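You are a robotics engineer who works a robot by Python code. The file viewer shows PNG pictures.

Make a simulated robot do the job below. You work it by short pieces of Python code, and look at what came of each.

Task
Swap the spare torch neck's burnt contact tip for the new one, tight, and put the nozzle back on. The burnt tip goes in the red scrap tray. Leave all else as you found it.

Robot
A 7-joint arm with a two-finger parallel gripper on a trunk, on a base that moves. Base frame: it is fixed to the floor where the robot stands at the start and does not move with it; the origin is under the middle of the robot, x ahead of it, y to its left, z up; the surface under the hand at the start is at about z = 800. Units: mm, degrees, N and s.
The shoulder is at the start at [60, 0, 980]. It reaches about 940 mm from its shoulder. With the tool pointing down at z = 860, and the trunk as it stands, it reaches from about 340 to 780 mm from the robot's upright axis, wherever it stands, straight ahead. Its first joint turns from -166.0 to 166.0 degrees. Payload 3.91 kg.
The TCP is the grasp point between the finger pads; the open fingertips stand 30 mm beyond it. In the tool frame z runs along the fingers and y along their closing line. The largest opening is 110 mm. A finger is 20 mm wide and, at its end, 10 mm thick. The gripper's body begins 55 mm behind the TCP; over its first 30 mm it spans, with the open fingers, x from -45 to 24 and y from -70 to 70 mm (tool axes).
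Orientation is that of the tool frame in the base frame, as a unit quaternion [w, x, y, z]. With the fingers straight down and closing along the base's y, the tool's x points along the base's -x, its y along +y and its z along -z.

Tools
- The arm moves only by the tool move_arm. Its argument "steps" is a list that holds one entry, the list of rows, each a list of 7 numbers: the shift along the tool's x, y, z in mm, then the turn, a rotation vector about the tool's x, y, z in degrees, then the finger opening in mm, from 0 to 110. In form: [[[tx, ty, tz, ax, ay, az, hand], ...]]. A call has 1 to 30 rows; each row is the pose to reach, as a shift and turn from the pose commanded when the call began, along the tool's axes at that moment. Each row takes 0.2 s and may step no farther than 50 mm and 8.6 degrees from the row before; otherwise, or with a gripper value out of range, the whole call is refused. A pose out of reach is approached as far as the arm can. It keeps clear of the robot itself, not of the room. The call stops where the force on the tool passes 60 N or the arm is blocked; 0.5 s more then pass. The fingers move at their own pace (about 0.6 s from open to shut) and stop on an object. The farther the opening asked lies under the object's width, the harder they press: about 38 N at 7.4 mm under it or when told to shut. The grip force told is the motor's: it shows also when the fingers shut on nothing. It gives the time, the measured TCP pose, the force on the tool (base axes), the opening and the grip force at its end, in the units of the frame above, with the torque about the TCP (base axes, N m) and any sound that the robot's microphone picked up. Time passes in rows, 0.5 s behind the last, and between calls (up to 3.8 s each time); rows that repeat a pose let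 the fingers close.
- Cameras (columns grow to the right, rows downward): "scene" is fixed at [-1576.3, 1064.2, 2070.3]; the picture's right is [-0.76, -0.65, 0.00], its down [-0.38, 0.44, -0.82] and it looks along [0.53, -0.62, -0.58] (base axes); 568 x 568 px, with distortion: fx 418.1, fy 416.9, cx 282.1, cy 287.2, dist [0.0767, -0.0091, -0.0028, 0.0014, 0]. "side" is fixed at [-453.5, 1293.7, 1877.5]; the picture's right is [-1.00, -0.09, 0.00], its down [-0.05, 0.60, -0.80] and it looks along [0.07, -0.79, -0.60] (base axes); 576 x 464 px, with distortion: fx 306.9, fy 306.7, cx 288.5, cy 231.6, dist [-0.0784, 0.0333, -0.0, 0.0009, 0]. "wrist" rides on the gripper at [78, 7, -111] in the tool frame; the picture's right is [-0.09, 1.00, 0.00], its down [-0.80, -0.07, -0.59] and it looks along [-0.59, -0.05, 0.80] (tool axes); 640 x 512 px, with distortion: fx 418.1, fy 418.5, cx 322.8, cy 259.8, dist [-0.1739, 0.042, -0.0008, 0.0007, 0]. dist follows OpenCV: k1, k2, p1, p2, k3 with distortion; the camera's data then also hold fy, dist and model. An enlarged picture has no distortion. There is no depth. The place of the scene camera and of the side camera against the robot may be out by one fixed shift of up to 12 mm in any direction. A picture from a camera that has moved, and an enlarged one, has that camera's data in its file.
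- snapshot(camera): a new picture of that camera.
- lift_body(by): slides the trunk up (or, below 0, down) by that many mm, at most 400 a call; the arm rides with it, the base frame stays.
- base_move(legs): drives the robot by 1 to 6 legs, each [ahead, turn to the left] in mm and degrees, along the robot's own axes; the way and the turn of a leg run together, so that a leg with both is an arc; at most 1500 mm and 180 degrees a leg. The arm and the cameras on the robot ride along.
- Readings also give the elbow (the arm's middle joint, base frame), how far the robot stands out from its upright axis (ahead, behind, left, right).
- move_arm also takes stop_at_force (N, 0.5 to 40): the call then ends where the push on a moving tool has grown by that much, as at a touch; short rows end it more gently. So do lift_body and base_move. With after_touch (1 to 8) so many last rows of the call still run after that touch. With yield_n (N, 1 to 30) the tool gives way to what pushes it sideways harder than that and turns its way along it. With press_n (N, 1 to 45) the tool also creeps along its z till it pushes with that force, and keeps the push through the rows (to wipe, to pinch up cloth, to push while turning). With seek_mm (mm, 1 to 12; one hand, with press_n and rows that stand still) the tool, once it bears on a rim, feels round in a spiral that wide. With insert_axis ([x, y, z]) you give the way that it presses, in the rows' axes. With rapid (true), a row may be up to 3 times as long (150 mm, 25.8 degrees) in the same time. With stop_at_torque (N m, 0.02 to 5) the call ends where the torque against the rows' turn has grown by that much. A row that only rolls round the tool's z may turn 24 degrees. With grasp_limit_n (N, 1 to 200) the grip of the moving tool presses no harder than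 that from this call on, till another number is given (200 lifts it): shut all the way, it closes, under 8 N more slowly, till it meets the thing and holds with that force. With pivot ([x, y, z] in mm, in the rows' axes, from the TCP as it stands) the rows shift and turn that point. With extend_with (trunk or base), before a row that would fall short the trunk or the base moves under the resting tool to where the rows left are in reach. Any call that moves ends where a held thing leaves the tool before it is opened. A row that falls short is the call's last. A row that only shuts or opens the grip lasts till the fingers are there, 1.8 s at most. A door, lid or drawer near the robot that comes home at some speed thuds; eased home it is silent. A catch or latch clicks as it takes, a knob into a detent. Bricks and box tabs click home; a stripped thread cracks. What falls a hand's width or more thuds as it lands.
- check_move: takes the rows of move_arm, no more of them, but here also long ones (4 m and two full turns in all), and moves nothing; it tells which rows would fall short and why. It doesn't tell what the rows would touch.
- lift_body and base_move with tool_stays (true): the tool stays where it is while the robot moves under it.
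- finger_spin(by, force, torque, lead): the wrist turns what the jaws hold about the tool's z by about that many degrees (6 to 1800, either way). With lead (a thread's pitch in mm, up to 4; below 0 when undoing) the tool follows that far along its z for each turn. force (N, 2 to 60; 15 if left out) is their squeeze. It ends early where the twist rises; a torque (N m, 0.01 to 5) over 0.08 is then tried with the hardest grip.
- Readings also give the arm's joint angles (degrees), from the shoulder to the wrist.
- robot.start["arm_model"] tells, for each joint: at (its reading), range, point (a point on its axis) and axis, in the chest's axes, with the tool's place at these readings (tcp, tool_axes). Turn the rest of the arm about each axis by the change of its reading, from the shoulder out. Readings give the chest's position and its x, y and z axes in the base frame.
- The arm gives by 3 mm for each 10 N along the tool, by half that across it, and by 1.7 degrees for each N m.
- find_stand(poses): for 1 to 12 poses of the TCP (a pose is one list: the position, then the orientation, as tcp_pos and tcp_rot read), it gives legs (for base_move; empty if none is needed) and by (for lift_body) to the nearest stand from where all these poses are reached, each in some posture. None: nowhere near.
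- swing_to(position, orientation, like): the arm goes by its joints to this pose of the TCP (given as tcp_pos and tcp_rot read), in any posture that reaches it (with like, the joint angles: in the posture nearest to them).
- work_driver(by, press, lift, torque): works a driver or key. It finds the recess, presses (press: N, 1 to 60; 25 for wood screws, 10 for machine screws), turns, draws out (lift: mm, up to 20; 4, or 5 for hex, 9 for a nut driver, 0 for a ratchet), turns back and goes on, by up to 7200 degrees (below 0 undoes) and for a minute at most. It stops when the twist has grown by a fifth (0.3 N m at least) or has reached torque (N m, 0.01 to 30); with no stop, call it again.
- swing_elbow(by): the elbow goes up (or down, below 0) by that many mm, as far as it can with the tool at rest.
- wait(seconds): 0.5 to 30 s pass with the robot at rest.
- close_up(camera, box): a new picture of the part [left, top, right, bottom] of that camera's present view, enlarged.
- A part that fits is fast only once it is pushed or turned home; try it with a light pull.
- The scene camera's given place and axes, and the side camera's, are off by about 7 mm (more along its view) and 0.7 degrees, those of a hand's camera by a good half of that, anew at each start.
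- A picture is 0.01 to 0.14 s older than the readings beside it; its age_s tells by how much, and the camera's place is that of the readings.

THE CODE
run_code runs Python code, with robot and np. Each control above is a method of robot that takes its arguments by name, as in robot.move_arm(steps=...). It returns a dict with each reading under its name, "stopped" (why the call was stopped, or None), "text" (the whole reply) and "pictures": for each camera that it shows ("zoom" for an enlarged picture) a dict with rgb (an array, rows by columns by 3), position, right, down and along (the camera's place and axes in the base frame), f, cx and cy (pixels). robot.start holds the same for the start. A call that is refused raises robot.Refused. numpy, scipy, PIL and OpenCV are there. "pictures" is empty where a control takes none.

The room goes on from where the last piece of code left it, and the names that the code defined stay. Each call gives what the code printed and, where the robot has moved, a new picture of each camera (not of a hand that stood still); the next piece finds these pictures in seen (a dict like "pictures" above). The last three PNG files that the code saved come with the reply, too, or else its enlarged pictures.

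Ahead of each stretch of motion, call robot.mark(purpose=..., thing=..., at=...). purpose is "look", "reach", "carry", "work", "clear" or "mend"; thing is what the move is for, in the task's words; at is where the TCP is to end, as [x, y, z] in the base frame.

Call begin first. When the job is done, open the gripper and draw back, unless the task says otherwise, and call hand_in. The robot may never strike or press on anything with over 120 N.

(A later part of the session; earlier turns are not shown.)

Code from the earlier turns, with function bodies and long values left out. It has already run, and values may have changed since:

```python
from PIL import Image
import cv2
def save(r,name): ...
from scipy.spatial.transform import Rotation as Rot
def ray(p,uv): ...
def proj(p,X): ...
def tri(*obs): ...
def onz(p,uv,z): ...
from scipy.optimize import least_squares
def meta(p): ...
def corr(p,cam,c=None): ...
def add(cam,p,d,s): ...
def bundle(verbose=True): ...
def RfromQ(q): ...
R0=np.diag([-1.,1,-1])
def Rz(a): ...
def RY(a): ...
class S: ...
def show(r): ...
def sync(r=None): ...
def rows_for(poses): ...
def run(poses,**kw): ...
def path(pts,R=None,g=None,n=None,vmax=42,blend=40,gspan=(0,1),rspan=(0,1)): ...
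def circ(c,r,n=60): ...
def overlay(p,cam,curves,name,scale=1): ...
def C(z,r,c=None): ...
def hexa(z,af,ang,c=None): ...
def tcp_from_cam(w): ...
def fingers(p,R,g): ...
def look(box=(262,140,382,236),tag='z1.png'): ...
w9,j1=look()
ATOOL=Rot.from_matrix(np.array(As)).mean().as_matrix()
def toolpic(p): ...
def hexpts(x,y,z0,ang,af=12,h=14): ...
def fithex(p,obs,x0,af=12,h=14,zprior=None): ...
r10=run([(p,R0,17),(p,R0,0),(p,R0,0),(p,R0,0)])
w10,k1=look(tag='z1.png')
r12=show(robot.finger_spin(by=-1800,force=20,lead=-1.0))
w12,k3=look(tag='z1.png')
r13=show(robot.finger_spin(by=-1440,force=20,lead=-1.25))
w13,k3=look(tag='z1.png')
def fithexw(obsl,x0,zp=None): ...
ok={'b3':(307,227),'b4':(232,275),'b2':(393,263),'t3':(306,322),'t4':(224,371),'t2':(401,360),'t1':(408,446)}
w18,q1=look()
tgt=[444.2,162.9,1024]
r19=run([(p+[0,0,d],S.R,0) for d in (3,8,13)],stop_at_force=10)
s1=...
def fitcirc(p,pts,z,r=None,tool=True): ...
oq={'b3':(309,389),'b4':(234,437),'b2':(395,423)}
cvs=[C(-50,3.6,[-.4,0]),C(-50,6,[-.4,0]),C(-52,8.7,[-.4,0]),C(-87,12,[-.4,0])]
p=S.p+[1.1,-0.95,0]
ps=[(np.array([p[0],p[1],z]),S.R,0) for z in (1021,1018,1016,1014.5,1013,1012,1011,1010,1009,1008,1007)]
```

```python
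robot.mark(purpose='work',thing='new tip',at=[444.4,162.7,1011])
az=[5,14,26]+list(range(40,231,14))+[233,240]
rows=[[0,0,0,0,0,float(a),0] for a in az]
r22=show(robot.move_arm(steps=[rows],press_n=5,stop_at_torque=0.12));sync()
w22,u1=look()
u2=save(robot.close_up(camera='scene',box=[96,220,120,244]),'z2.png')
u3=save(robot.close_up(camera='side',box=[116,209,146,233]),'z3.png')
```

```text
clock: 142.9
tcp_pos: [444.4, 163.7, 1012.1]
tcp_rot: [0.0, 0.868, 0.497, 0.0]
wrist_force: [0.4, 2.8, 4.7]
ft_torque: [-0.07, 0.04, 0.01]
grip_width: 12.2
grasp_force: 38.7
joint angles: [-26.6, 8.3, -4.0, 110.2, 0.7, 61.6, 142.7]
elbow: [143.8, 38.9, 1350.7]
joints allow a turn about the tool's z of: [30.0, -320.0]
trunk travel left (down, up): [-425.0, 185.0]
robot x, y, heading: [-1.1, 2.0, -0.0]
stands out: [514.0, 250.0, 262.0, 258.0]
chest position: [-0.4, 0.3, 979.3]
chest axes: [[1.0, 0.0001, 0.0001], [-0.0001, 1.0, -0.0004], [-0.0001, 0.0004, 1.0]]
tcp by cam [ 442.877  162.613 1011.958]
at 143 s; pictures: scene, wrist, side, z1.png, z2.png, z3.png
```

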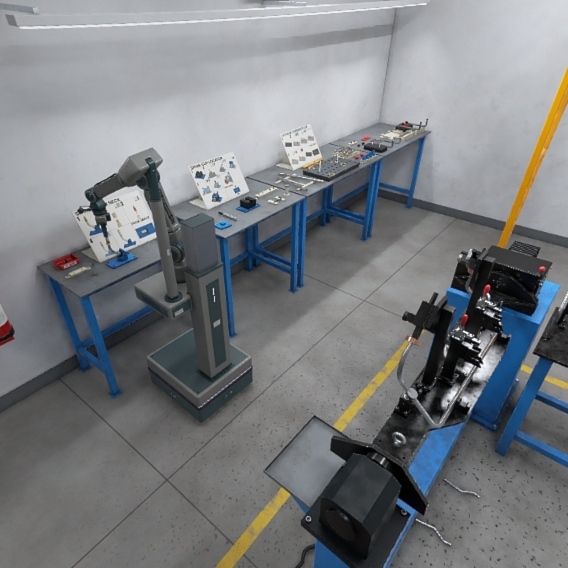

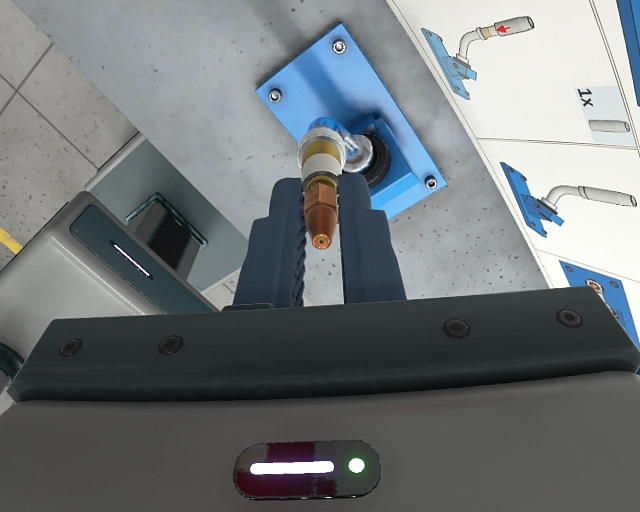

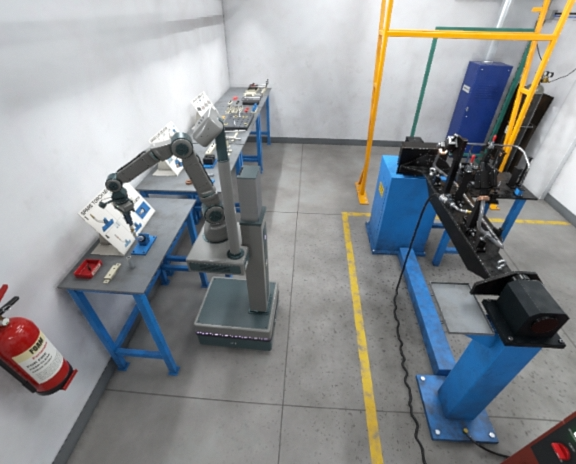

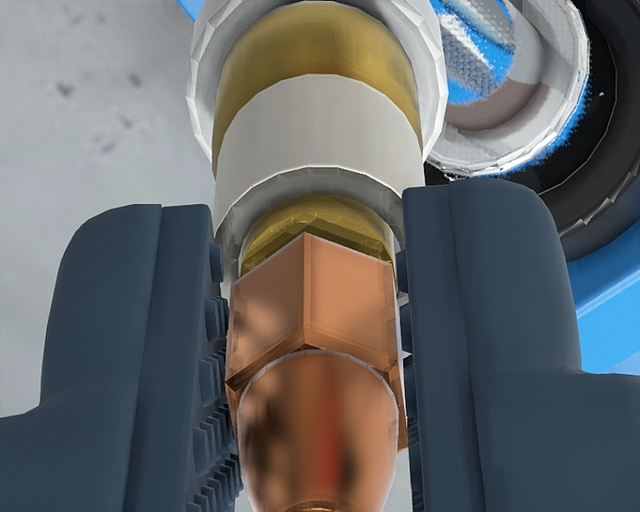

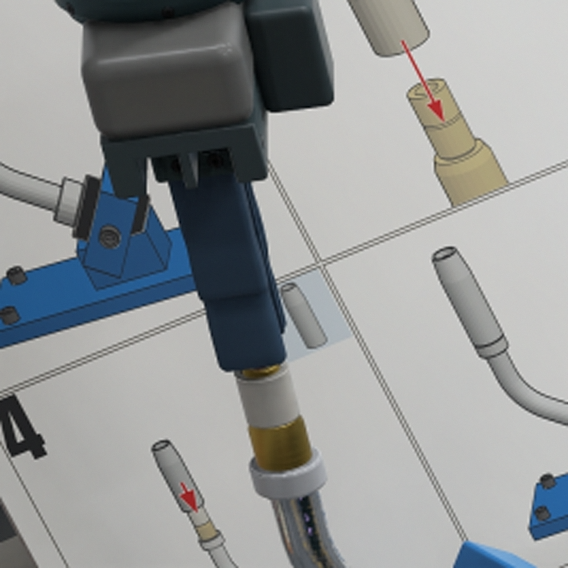

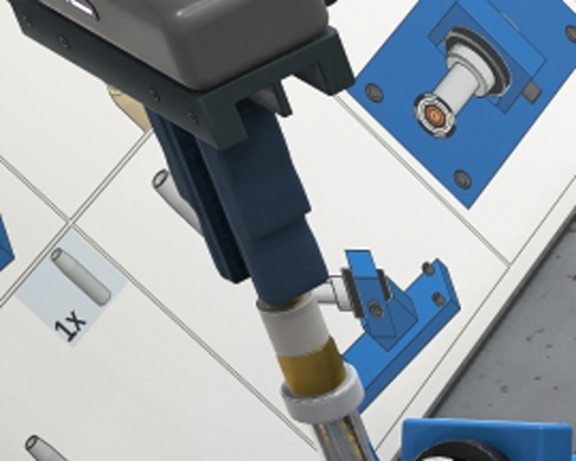

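```python
robot.mark(purpose='work',thing='new tip',at=[444.4,162.7,1012.5])
rows=[[0,0,-1.4,0,0,0,0],[0,0,-2.7,0,0,0,0],[0,0,-2.7,0,0,0,0],[0,0,-2.7,0,0,0,0]]
r23=show(robot.move_arm(steps=[rows]));sync()
w23,u4=look()
```

```text
clock: 143.8
tcp_pos: [444.4, 163.7, 1012.1]
tcp_rot: [0.0, 0.868, 0.497, 0.0]
wrist_force: [0.2, 2.4, -2.5]
mean force: [-0.17, 3.03, -2.82]
ft_torque: [0.0, -0.01, -0.05]
grip_width: 12.2
grasp_force: 38.5
joint angles: [-26.6, 8.2, -4.0, 110.2, 0.7, 61.6, 142.7]
elbow: [143.8, 38.9, 1350.7]
joints allow a turn about the tool's z of: [30.0, -320.0]
trunk travel left (down, up): [-425.0, 185.0]
robot x, y, heading: [-1.1, 2.0, -0.0]
stands out: [514.0, 250.0, 262.0, 258.0]
chest position: [-0.1, 0.4, 979.2]
chest axes: [[1.0, 0.0001, -0.0002], [-0.0001, 1.0, -0.0005], [0.0002, 0.0005, 1.0]]
tcp by cam [ 442.896  162.626 1011.985]
at 144 s; pictures: scene, wrist, side, z1.png
```

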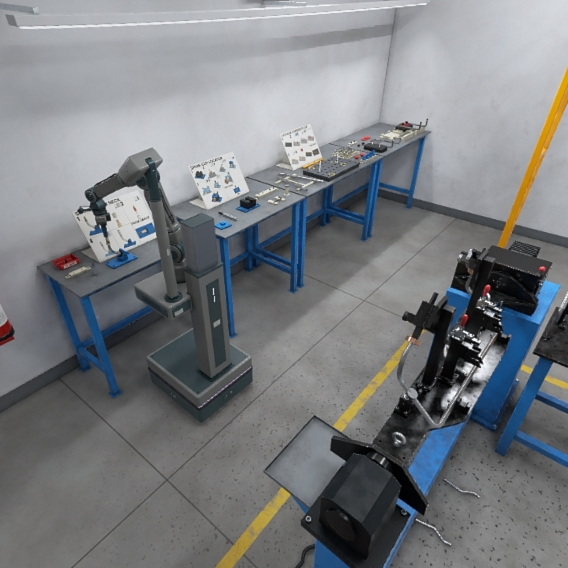

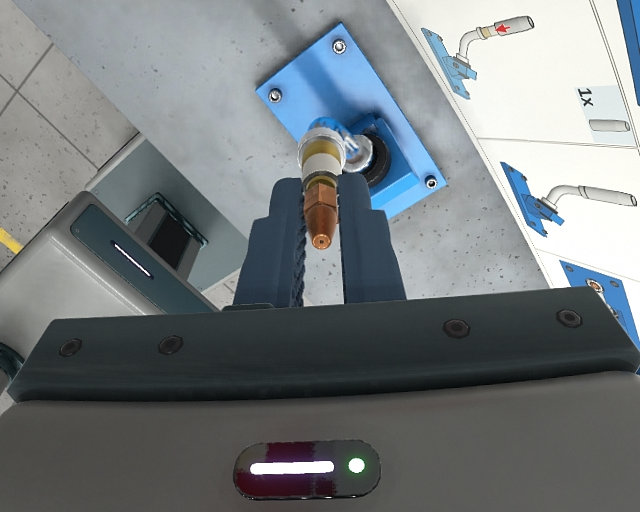

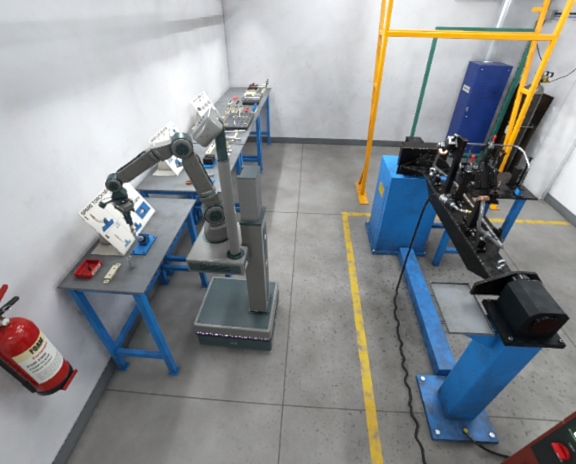

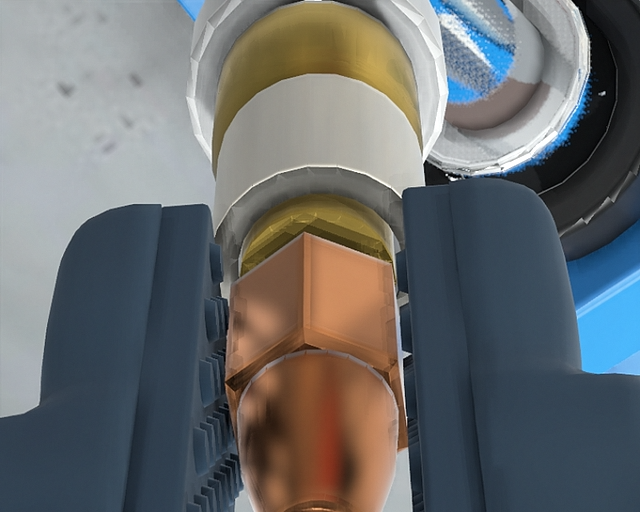

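```python
robot.mark(purpose='work',thing='new tip',at=[444.4,162.7,1008])
r24=show(robot.finger_spin(by=1500,force=15,torque=0.3,lead=1.25));sync()
w24,u5=look()
u6=save(robot.close_up(camera='scene',box=[96,220,120,244]),'z2.png')
u7=save(robot.close_up(camera='side',box=[116,209,146,233]),'z3.png')
```

```text
clock: 205.3
tcp_pos: [443.9, 163.4, 1006.7]
tcp_rot: [-0.001, 0.912, 0.411, -0.009]
wrist_force: [-0.2, -0.1, 0.5]
mean force: [0.07, -0.15, -0.41]
ft_torque: [0.0, 0.01, -0.04]
grip_width: 21.7
grasp_force: 0.0
joint angles: [-26.1, 9.1, -3.5, 110.0, 0.7, 61.9, 153.8]
elbow: [144.6, 38.2, 1350.9]
trunk travel left (down, up): [-425.0, 185.0]
robot x, y, heading: [-1.1, 2.0, -0.0]
stands out: [529.0, 250.0, 262.0, 258.0]
chest position: [-0.3, 0.0, 979.2]
chest axes: [[1.0, 0.0001, 0.0], [-0.0001, 1.0, -0.0001], [0.0, 0.0001, 1.0]]
fingers rolled: 1090.0
strokes: 7
tcp by cam [ 442.587  163.857 1006.29 ]
at 205 s; pictures: scene, wrist, side, z1.png, z2.png, z3.png
```

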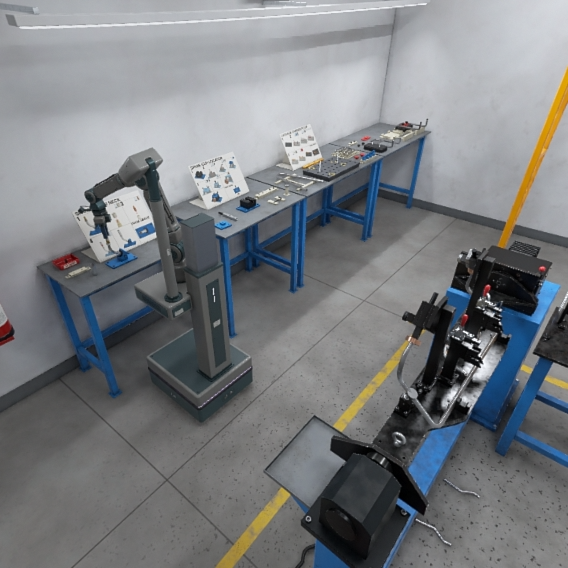

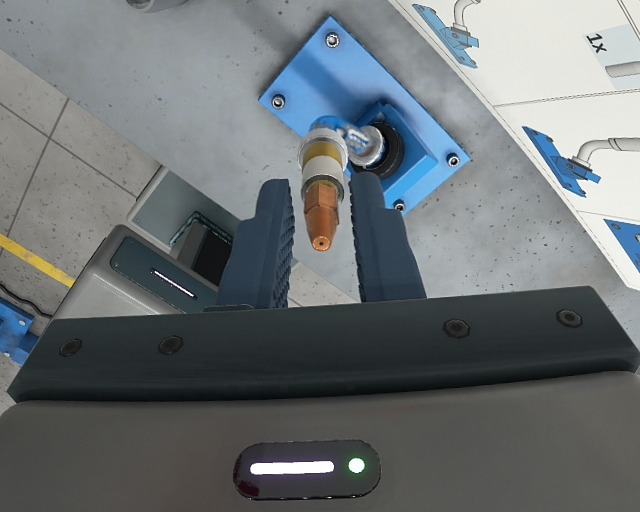

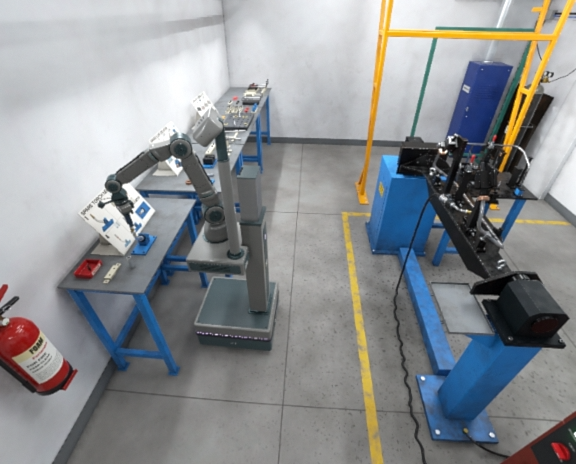

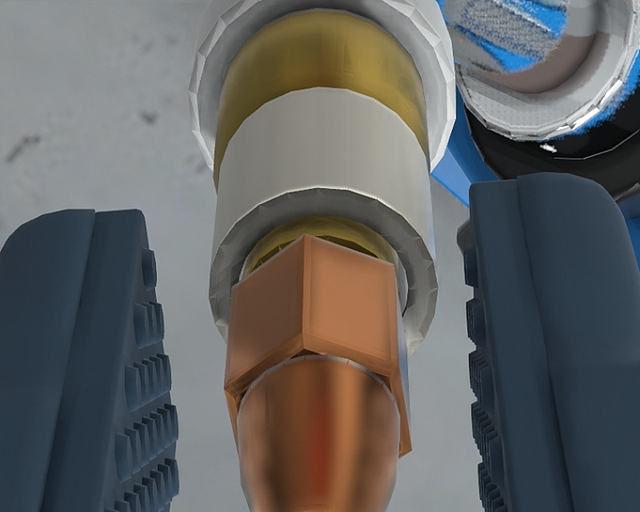

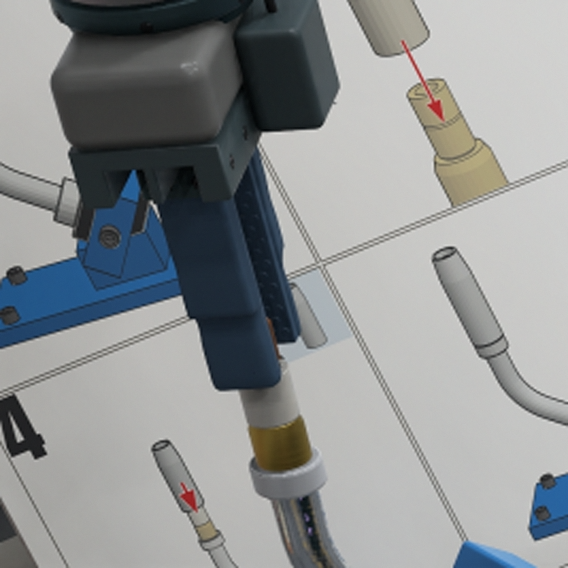

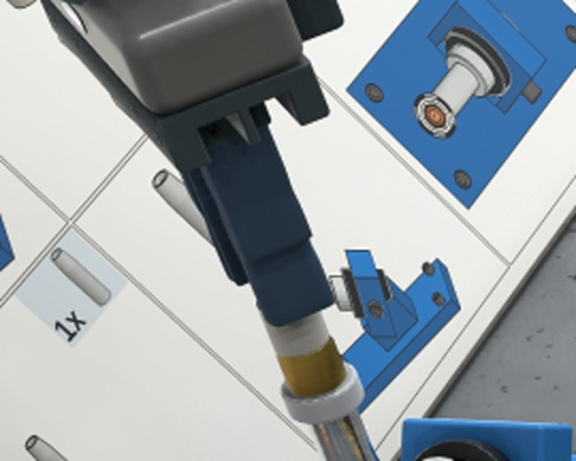

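```python
def Rcam(w): 
    return Rot.from_matrix(np.stack([w['right'],w['down'],w['along']],1)@ATOOL.T).as_matrix()
for w,r in ((w10,r10),(w12,r12),(w13,r13),(w22,r22),(w24,r24)):
    print(np.degrees(RfromQ(r['tcp_rot'])[:2,2]),np.degrees(Rcam(w)[:2,2]), np.degrees(np.arctan2(-Rcam(w)[1,0],-Rcam(w)[0,0])))
fithex(u5,{'b3':(306,234),'b4':(232,285),'b2':(395,267),'t3':(304,340),'t4':(225,388),'t2':(402,372),'t1':(412,455)},[0,0,-32,0])
```

```text
[-0.     0.115] [-0.055  0.139] 0.07365626162995847
[ 0.347 -0.456] [ 0.498 -0.301] -179.4385809970381
[ 0.344 -0.113] [ 0.367 -0.087] -179.576516595392
[0. 0.] [ 0.023 -0.074] -120.369077478458
[-0.987 -0.319] [-0.989 -0.414] -131.58640928161435
hex in hand [ -1.464   0.209 -28.336   2.162] rms 3.2426695127130643
at 205 s; pictures: none, as the robot has not moved
```

```python
def rows_for(poses):
    rows=[];prev=np.zeros(3)
    for p,R,g in poses:
        t=S.R.T@(np.array(p,float)-S.p);a=np.degrees(Rot.from_matrix(S.R.T@R).as_rotvec())
        n=np.linalg.norm(a)
        if n>1e-6:
            alt=a*(n-360)/n
            if np.linalg.norm(alt-prev)<np.linalg.norm(a-prev): a=alt
        prev=a
        rows.append([float(round(v,3)) for v in (*t,*a,g)])
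    return rows
S.R=Rot.from_matrix(np.array([RfromQ(r24['tcp_rot']),Rcam(w24)])).mean().as_matrix()
y0=-131.55;hp=S.p+S.R@[0,0,31]
pn=hp+[0,0,31+0.9]
ang=[3,8,16,24]
ps=[]
for k,a in enumerate(ang):
    w=(k+1)/4
    Rt=Rot.from_rotvec((1-w)*Rot.from_matrix(S.R@RY(y0).T).as_rotvec()).as_matrix()
    ps.append((S.p+(pn-S.p)*w,Rt@RY(y0+a),22))
ps+=[(pn,RY(y0+a),22) for a in list(np.arange(32,173,8))+[177,180]]
print(np.array(rows_for(ps))[[0,3,4,-2,-1]])
c=robot.check_move(steps=[rows_for(ps)])['text'];print(c)
if 'every row' in c:
    robot.mark(purpose='work',thing='new tip',at=pn.tolist())
    r25=run(ps)
    w25,u8=look()
```

```text
[[  -0.129   -0.069   -0.224   -0.13     0.229   -2.997   22.   ]
 [  -0.518   -0.276   -0.895   -0.684    0.812  -23.985   22.   ]
 [  -0.518   -0.276   -0.895   -0.743    0.767  -31.985   22.   ]
 [  -0.518   -0.276   -0.895   -1.456   -0.729 -176.979   22.   ]
 [  -0.518   -0.276   -0.895   -1.46    -0.779 -179.978   22.   ]]
every row is in reach
clock: 210.6
tcp_pos: [443.4, 163.3, 1007.1]
tcp_rot: [-0.001, -0.409, 0.913, 0.001]
wrist_force: [0.3, 0.6, -0.1]
ft_torque: [0.0, -0.02, 0.0]
grip_width: 21.7
grasp_force: 0.1
joint angles: [-11.8, 8.6, 12.3, 110.8, -2.0, 60.8, -23.4]
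elbow: [150.6, 27.8, 1352.0]
joints allow a turn about the tool's z of: [200.0, -150.0]
trunk travel left (down, up): [-425.0, 185.0]
robot x, y, heading: [-1.1, 2.0, -0.0]
stands out: [502.0, 250.0, 262.0, 258.0]
chest position: [-0.2, 0.0, 979.2]
chest axes: [[1.0, 0.0, -0.0001], [0.0, 1.0, -0.0001], [0.0001, 0.0001, 1.0]]
tcp by cam [ 445.186  163.303 1008.464]
at 211 s; pictures: scene, wrist, side, z1.png
```

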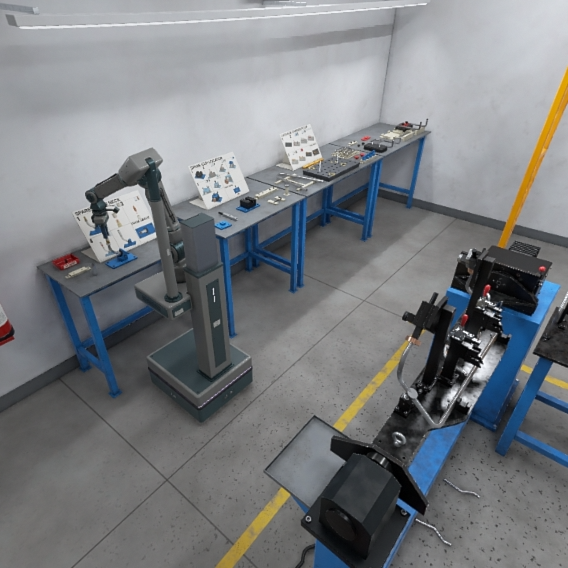

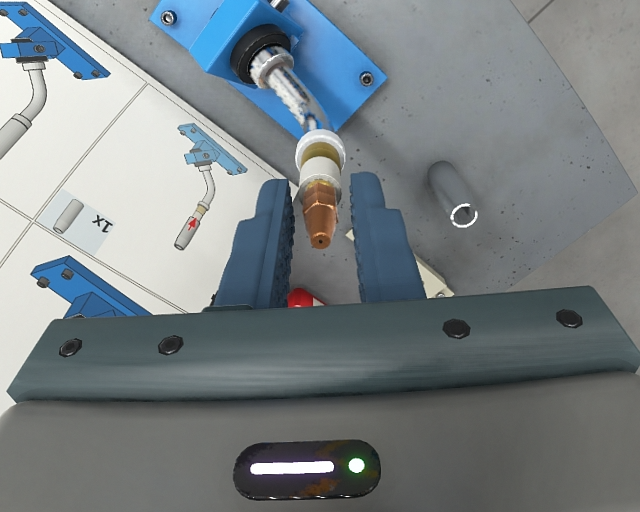

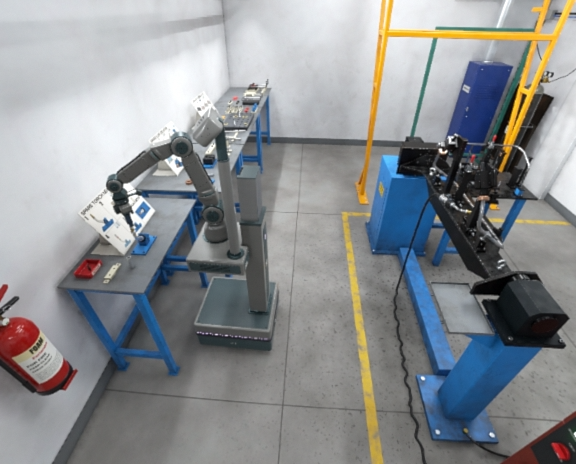

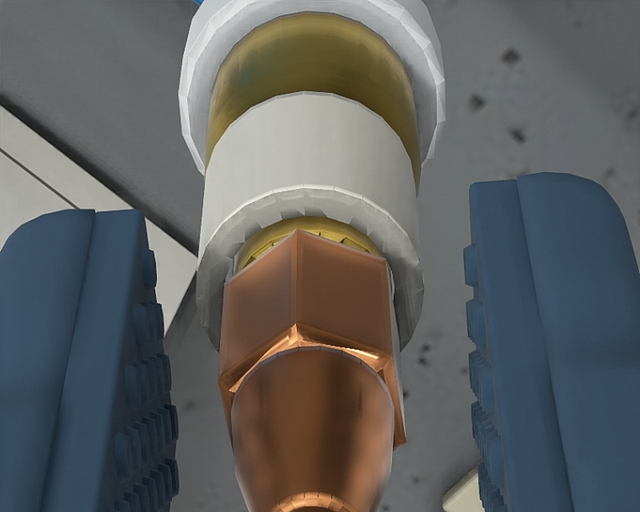

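```python
robot.mark(purpose='work',thing='new tip',at=[444.2,163,1007])
r26=show(robot.finger_spin(by=540,force=15,torque=0.3,lead=1.25));sync()
w26,u9=look()
u10=save(robot.close_up(camera='scene',box=[96,220,120,244]),'z2.png')
u11=save(robot.close_up(camera='side',box=[116,209,146,233]),'z3.png')
```

```text
clock: 240.4
tcp_pos: [443.8, 163.6, 1006.4]
tcp_rot: [0.004, 0.912, 0.411, -0.003]
wrist_force: [0.3, -0.1, -1.3]
mean force: [-0.18, -0.02, -0.11]
ft_torque: [-0.01, -0.01, 0.0]
grip_width: 21.7
grasp_force: 0.0
joint angles: [-25.8, 8.8, -2.9, 110.5, 0.0, 61.1, 154.4]
elbow: [144.7, 40.2, 1347.1]
trunk travel left (down, up): [-425.0, 185.0]
robot x, y, heading: [-1.1, 2.0, -0.0]
stands out: [527.0, 250.0, 262.0, 258.0]
chest position: [-0.3, 0.0, 979.2]
chest axes: [[1.0, 0.0, 0.0], [0.0, 1.0, -0.0001], [0.0, 0.0001, 1.0]]
fingers rolled: 540.0
strokes: 4
tcp by cam [ 443.599  164.346 1007.945]
at 240 s; pictures: scene, wrist, side, z1.png, z2.png, z3.png
```

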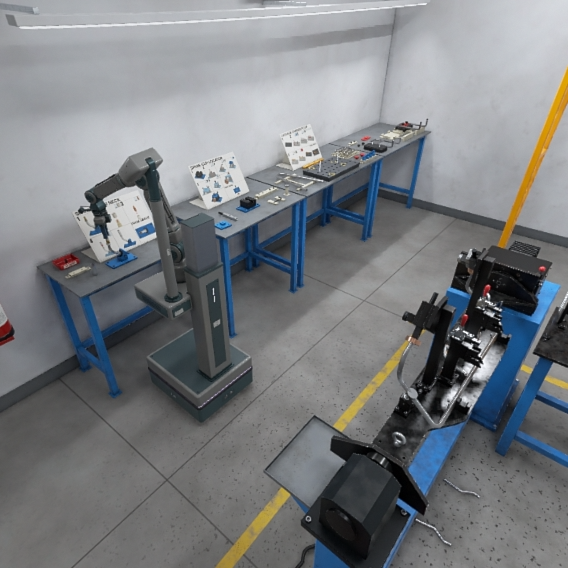

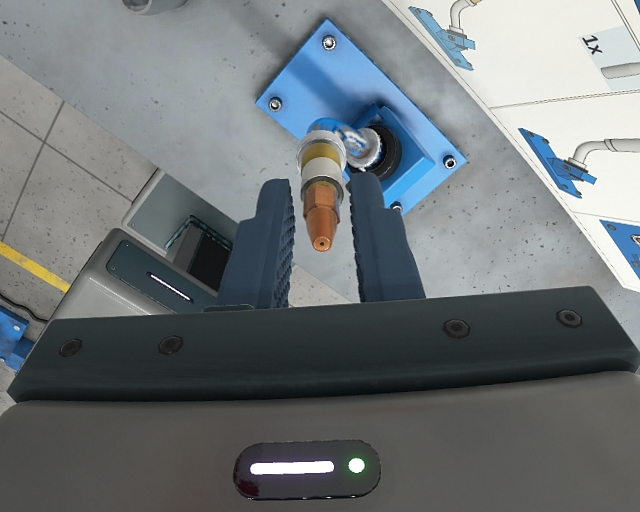

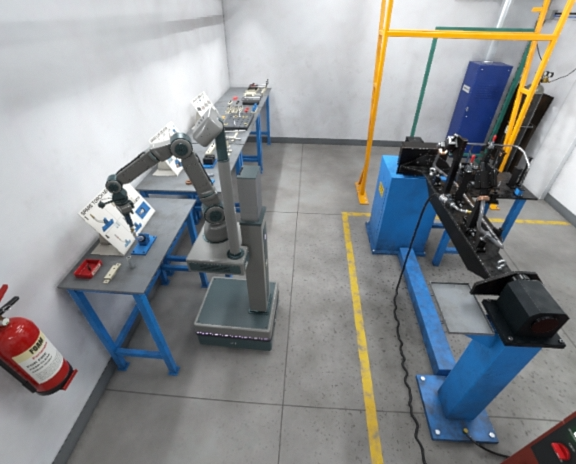

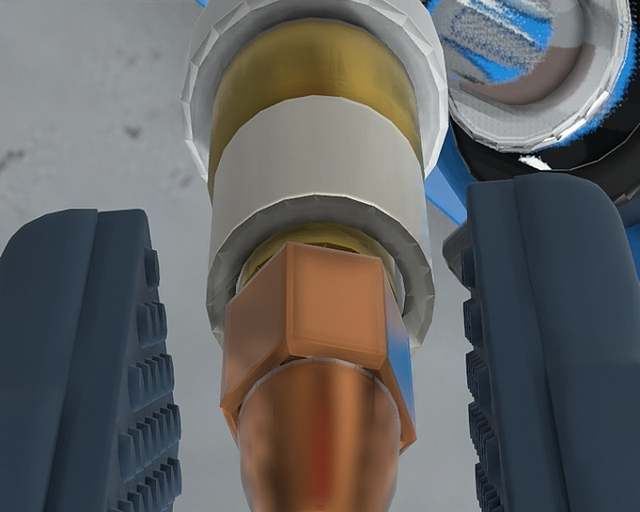

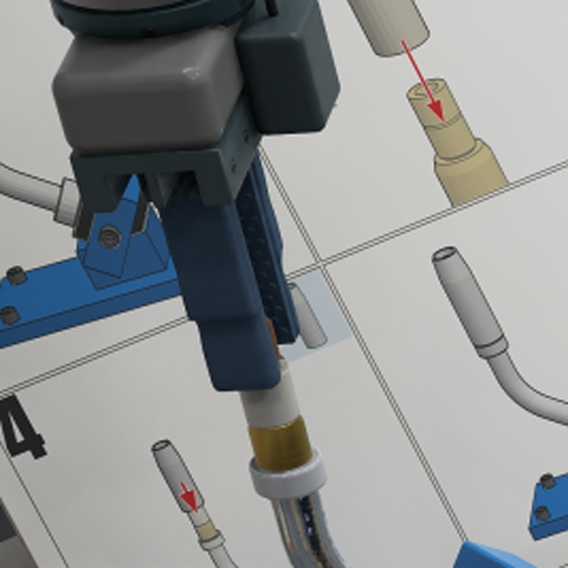

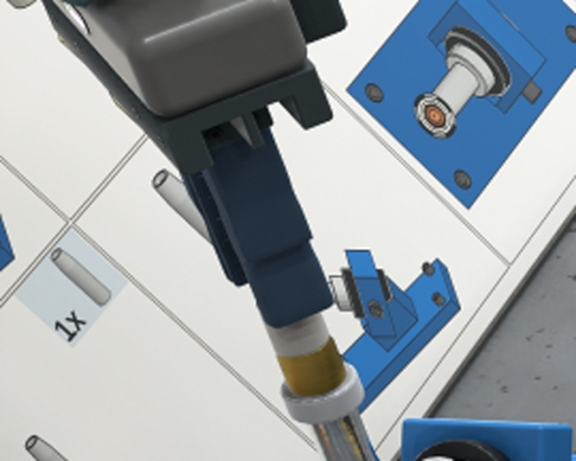

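```python
print(np.degrees(RfromQ(r26['tcp_rot'])[:2,2]),np.degrees(Rcam(w26)[:2,2]), np.degrees(np.arctan2(-Rcam(w26)[1,0],-Rcam(w26)[0,0])))
o9={'b3':(288,241),'b2':(381,257),'b4':(228,303),'t3':(285,349),'t2':(388,366),'t4':(220,406),'t1':(417,438)}
v9=fithex(u9,o9,[0,0,-31,15]);v9=fithex(u9,o9,[0,0,-31,15],zprior=(-31,.1))
print('sleeve now',fitcirc(u9,[(317,194),(206,305),(236,228),(402,222),(435,300)],-34.))
b,t=hexpts(*v9)
overlay(toolpic(u9),'wrist',[b,t,C(-34,8.55,v9[:2])],'z1.png',1.5)
big=np.hstack([cv2.resize(x['rgb'][150:330,190:450],None,fx=2,fy=2,interpolation=cv2.INTER_CUBIC) for x in (k1,u9)])
big2=np.hstack([cv2.resize(x['rgb'][150:330,190:450],None,fx=2,fy=2,interpolation=cv2.INTER_CUBIC) for x in (u5,u8)])
Image.fromarray(np.vstack([big,big2])).save('z2.png')
```

```text
[-0.125 -0.559] [-0.202 -0.573] -131.49193600545973
hex in hand [ -0.395   0.119 -29.884  13.303] rms 4.444464529798004
hex in hand [  0.188   0.07  -30.959  13.264] rms 4.32926701828061
sleeve now (array([-0.391,  0.335,  8.581]), np.float64(0.08234207221980405))
at 240 s; pictures: z1.png, z2.png
```

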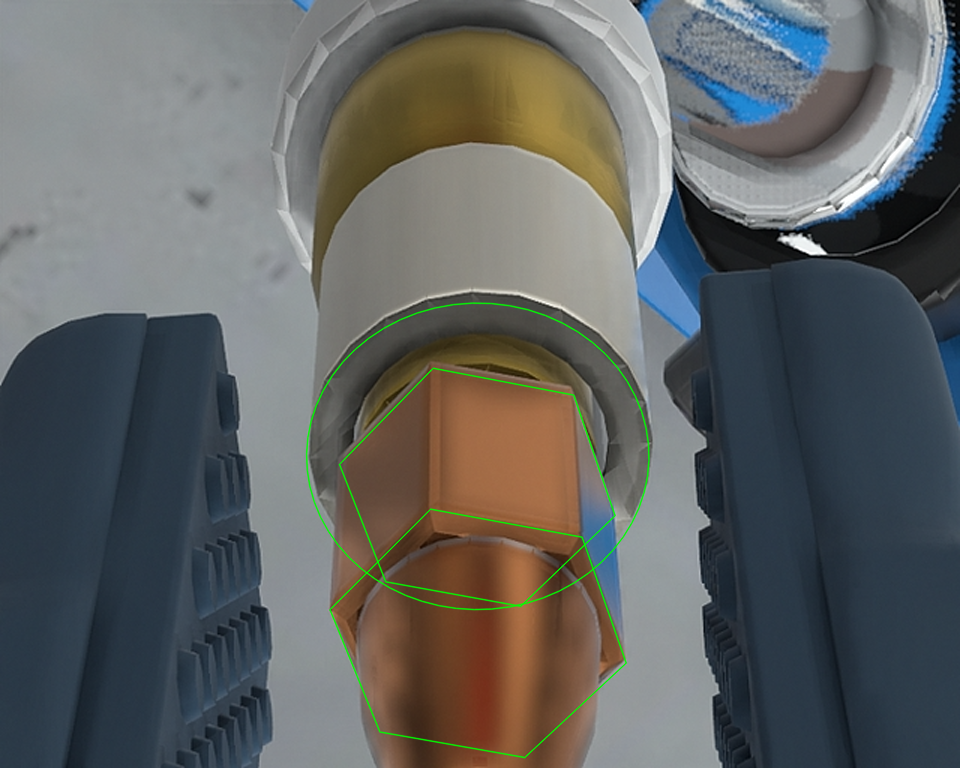

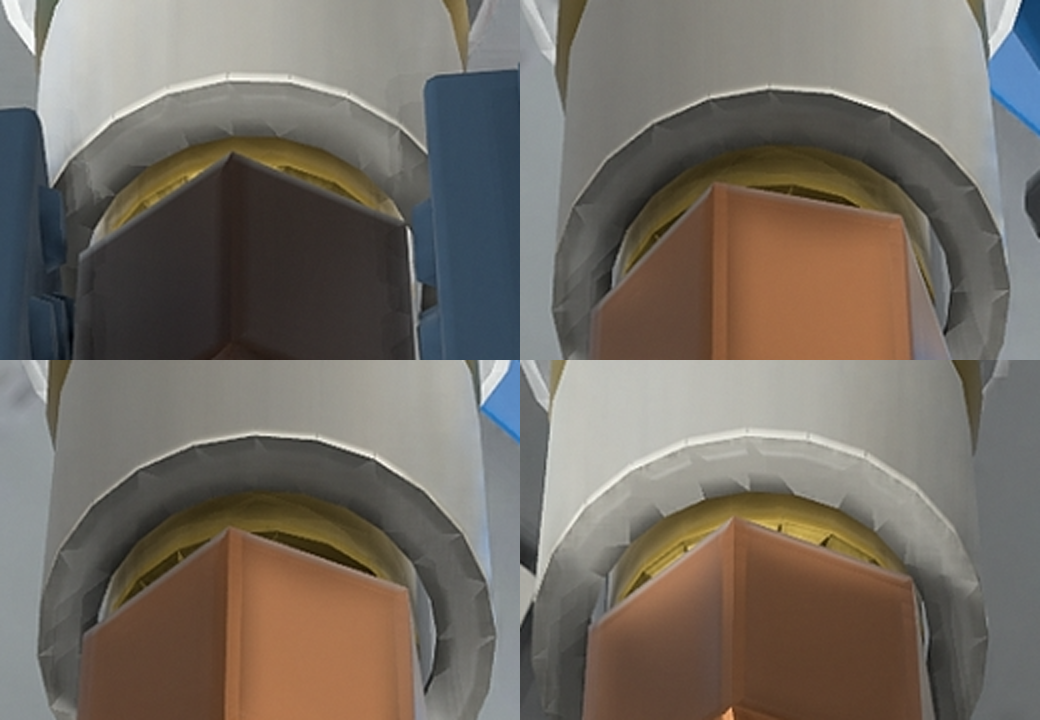

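```python
S.R=Rot.from_matrix(np.array([RfromQ(r26['tcp_rot']),Rcam(w26)])).mean().as_matrix()
y0=-131.5;hp=S.p+S.R@[0,0,31]
pn=hp+[0,0,31+1.0]
ps=[]
for k,a in enumerate([3,8,16,24]):
    w=(k+1)/4
    Rt=Rot.from_rotvec((1-w)*Rot.from_matrix(S.R@RY(y0).T).as_rotvec()).as_matrix()
    ps.append((S.p+(pn-S.p)*w,Rt@RY(y0+a),22))
ps+=[(pn,RY(y0+a),22) for a in list(np.arange(32,185,8))+[190,193.3]]
c=robot.check_move(steps=[rows_for(ps)])['text'];print(c)
if 'every row' in c:
    robot.mark(purpose='mend',thing='new tip',at=pn.tolist())
    r27=run(ps)
    w27,u12=look()
```

```text
every row is in reach
clock: 246.0
tcp_pos: [444.0, 164.2, 1007.4]
tcp_rot: [0.001, -0.513, 0.858, 0.002]
wrist_force: [-0.9, -0.6, -0.4]
ft_torque: [0.04, 0.0, -0.01]
grip_width: 21.7
grasp_force: 0.0
joint angles: [-9.9, 8.8, 14.4, 110.6, -2.3, 60.8, -36.6]
elbow: [150.7, 24.4, 1353.2]
joints allow a turn about the tool's z of: [210.0, -140.0]
trunk travel left (down, up): [-425.0, 185.0]
robot x, y, heading: [-1.1, 2.0, -0.0]
stands out: [505.0, 250.0, 262.0, 258.0]
chest position: [-0.2, 0.0, 979.2]
chest axes: [[1.0, 0.0, -0.0001], [0.0, 1.0, -0.0001], [0.0001, 0.0001, 1.0]]
tcp by cam [ 444.953  164.309 1006.911]
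at 246 s; pictures: scene, wrist, side, z1.png
```

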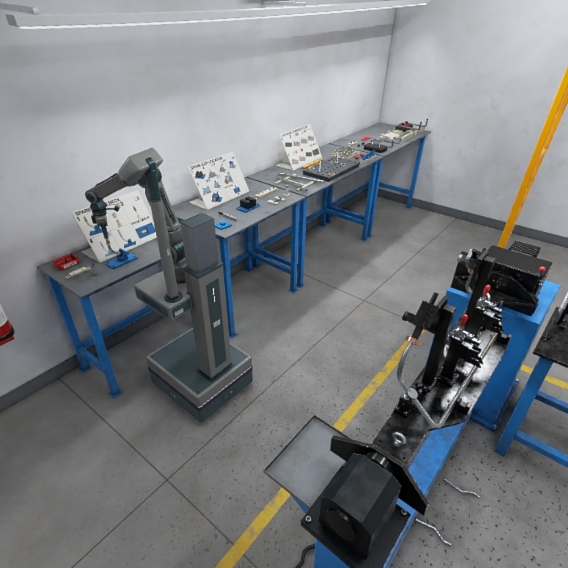

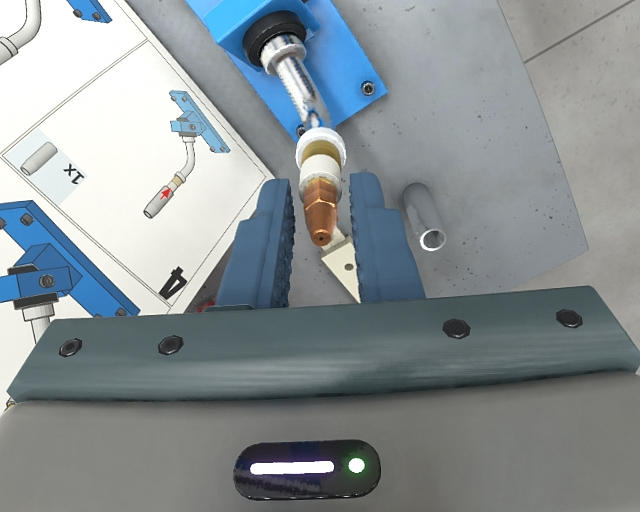

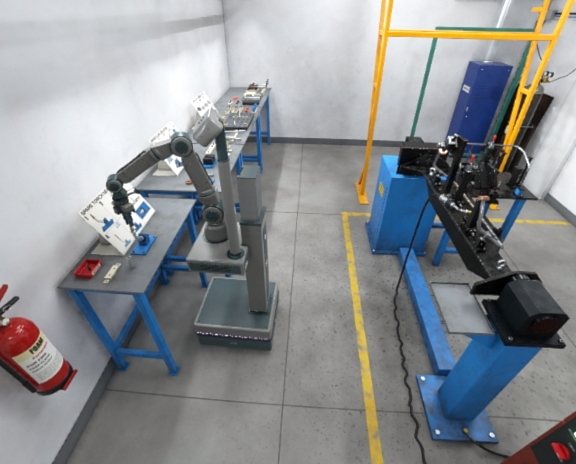

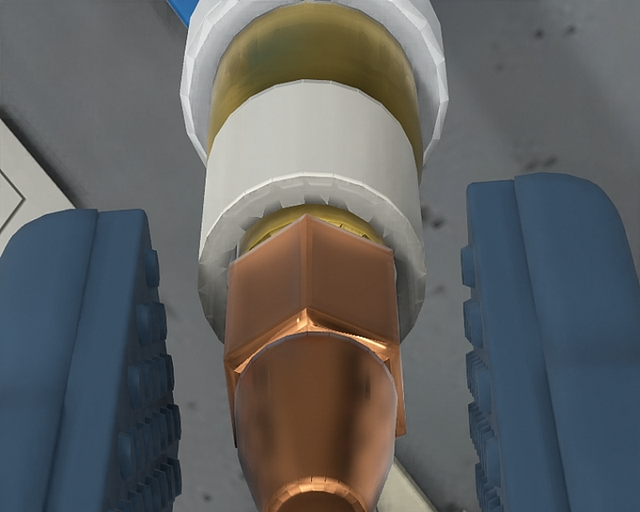

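```python
p=S.p+S.R@[0.7,-0.1,0.5]
robot.mark(purpose='work',thing='new tip',at=p.tolist())
r28=run([(p,S.R,17),(p,S.R,0),(p,S.R,0),(p,S.R,0)])
w28,x1=look(tag='z1.png')
rows=[[0,0,0,0,0,1.5*k,0] for k in range(1,31)]
r29=show(robot.move_arm(steps=[rows],stop_at_torque=0.3));sync()
w29,x2=look(tag='z2.png')
def yawof(r): R=RfromQ(r['tcp_rot']);return np.degrees(np.arctan2(-R[1,0],-R[0,0]))
print(yawof(r28),yawof(r29))
```

```text
clock: 247.4
tcp_pos: [443.1, 162.2, 1007.5]
tcp_rot: [0.0, -0.513, 0.858, 0.001]
wrist_force: [-2.1, 0.5, -0.4]
mean force: [-1.53, 0.66, 0.16]
ft_torque: [0.0, 0.04, -0.04]
grip_width: 12.3
grasp_force: 37.8
joint angles: [-9.8, 8.7, 14.3, 110.8, -2.2, 60.8, -36.7]
elbow: [150.7, 24.4, 1353.2]
joints allow a turn about the tool's z of: [210.0, -140.0]
trunk travel left (down, up): [-425.0, 185.0]
robot x, y, heading: [-1.1, 2.0, -0.0]
stands out: [505.0, 250.0, 262.0, 258.0]
chest position: [-0.4, 0.1, 979.2]
chest axes: [[1.0, 0.0001, 0.0001], [-0.0001, 1.0, -0.0002], [-0.0001, 0.0002, 1.0]]
tcp by cam [ 445.105  162.355 1007.484]
clock: 253.1
tcp_pos: [442.6, 162.0, 1007.4]
tcp_rot: [0.0, -0.258, 0.966, 0.002]
wrist_force: [-0.7, 0.5, 0.5]
ft_torque: [0.01, -0.01, 0.04]
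grip_width: 10.9
grasp_force: 38.0
joint angles: [-12.4, 8.5, 11.4, 111.0, -1.7, 60.6, -5.3]
elbow: [149.0, 26.0, 1350.9]
joints allow a turn about the tool's z of: [180.0, -170.0]
trunk travel left (down, up): [-425.0, 185.0]
robot x, y, heading: [-1.1, 2.0, -0.0]
stands out: [498.0, 250.0, 262.0, 258.0]
chest position: [-0.3, 0.1, 979.2]
chest axes: [[1.0, -0.0002, 0.0001], [0.0002, 1.0, -0.0002], [-0.0001, 0.0002, 1.0]]
stopped in row 23: the torque grew by the amount asked; the commanded pose is now the measured one
tcp by cam [ 442.628  162.427 1007.922]
61.75053286053404 29.90701520507515
at 253 s; pictures: scene, wrist, side, z1.png, z2.png
```

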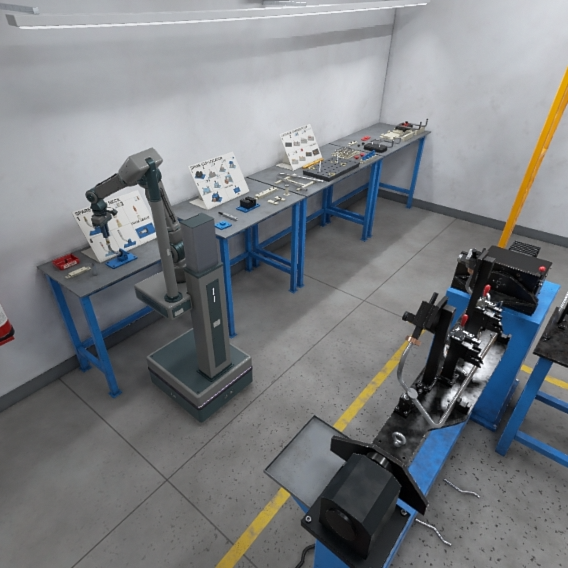

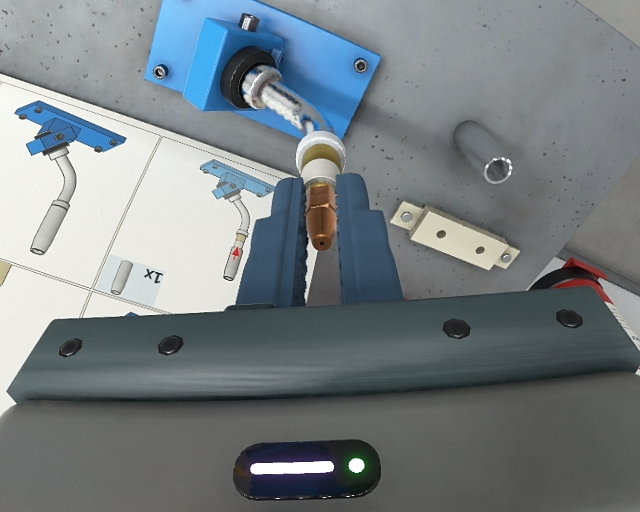

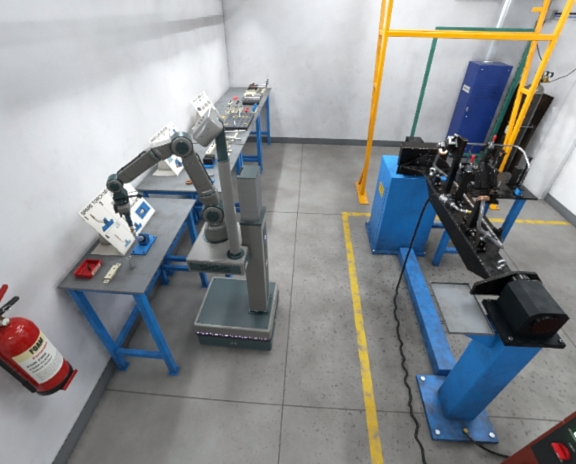

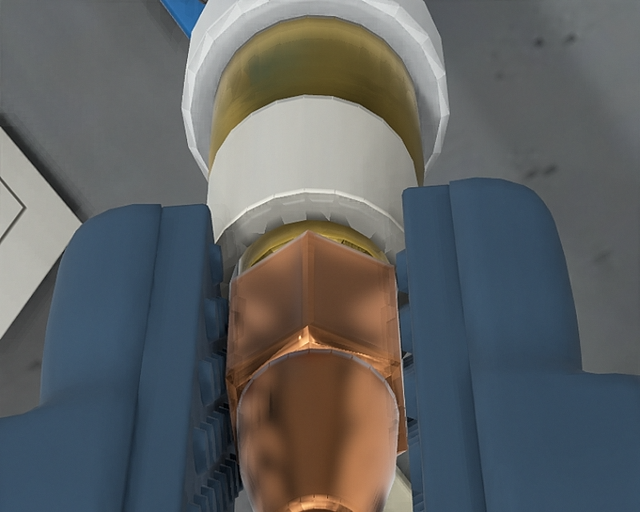

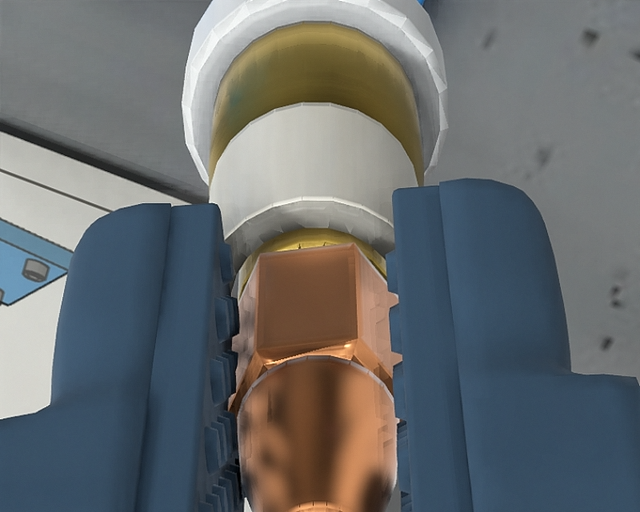

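```python
vx=fithex(x2,{'b3':(259,253),'b2':(354,243),'t3':(257,348),'t2':(357,338)},[0,0,-31,30],zprior=(-31.5,.2));print('hex world angle',yawof(r29)+vx[3])
robot.mark(purpose='clear',thing='new tip',at=[443,162.3,1045])
r30=run([(S.p,S.R,18),(S.p,S.R,26)])
w30,x3=look(tag='z1.png')
tgt=[425.2,284.3,912]
robot.mark(purpose='reach',thing='nozzle',at=tgt)
ps=path([[S.p[0],S.p[1],1062],[425.2,284.3,1062],tgt],R=R0,g=38,blend=45,rspan=(.15,.7),gspan=(0,.6))
print(np.array([x[0] for x in ps]).round(0).tolist())
r31=run(ps)
w31,x4=look(box=(247,90,397,210),tag='z2.png')
x5=save(robot.close_up(camera='scene',box=[96,220,120,244]),'z3.png')
```

```text
hex in hand [  0.112  -0.069 -31.503  31.633] rms 0.7502929782640756
hex world angle 61.53960645816738
clock: 253.8
tcp_pos: [443.5, 162.1, 1006.7]
tcp_rot: [0.0, -0.257, 0.966, 0.002]
wrist_force: [-0.4, 0.9, -0.1]
mean force: [-0.32, 0.23, -0.31]
ft_torque: [0.02, 0.02, -0.02]
grip_width: 25.9
grasp_force: 0.1
joint angles: [-12.4, 8.5, 11.4, 110.9, -1.7, 60.6, -5.3]
elbow: [149.0, 26.0, 1350.9]
joints allow a turn about the tool's z of: [180.0, -170.0]
trunk travel left (down, up): [-425.0, 185.0]
robot x, y, heading: [-1.1, 2.0, -0.0]
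stands out: [499.0, 250.0, 262.0, 258.0]
chest position: [-0.2, 0.0, 979.2]
chest axes: [[1.0, -0.0003, -0.0001], [0.0003, 1.0, -0.0001], [0.0001, 0.0001, 1.0]]
tcp by cam [ 444.344  160.353 1007.043]
[[443.0, 162.0, 1015.0], [443.0, 162.0, 1039.0], [439.0, 190.0, 1061.0], [433.0, 229.0, 1062.0], [428.0, 267.0, 1055.0], [425.0, 284.0, 1021.0], [425.0, 284.0, 981.0], [425.0, 284.0, 944.0], [425.0, 284.0, 920.0], [425.0, 284.0, 912.0]]
clock: 256.2
tcp_pos: [426.8, 284.2, 911.9]
tcp_rot: [0.002, -0.001, 1.0, 0.001]
wrist_force: [-0.7, 0.7, 0.3]
ft_torque: [0.03, 0.01, 0.0]
grip_width: 37.9
grasp_force: 0.1
joint angles: [-27.0, 22.0, 13.3, 109.6, -6.7, 48.9, 43.6]
elbow: [214.9, 88.7, 1317.4]
joints allow a turn about the tool's z of: [190.0, -260.0]
trunk travel left (down, up): [-425.0, 185.0]
robot x, y, heading: [-1.1, 2.0, -0.0]
stands out: [485.0, 250.0, 343.0, 258.0]
chest position: [-0.3, 0.1, 979.2]
chest axes: [[1.0, -0.0001, 0.0], [0.0001, 1.0, -0.0002], [0.0, 0.0002, 1.0]]
tcp by cam [425.281 286.157 912.95 ]
at 256 s; pictures: scene, wrist, side, z1.png, z2.png, z3.png
```

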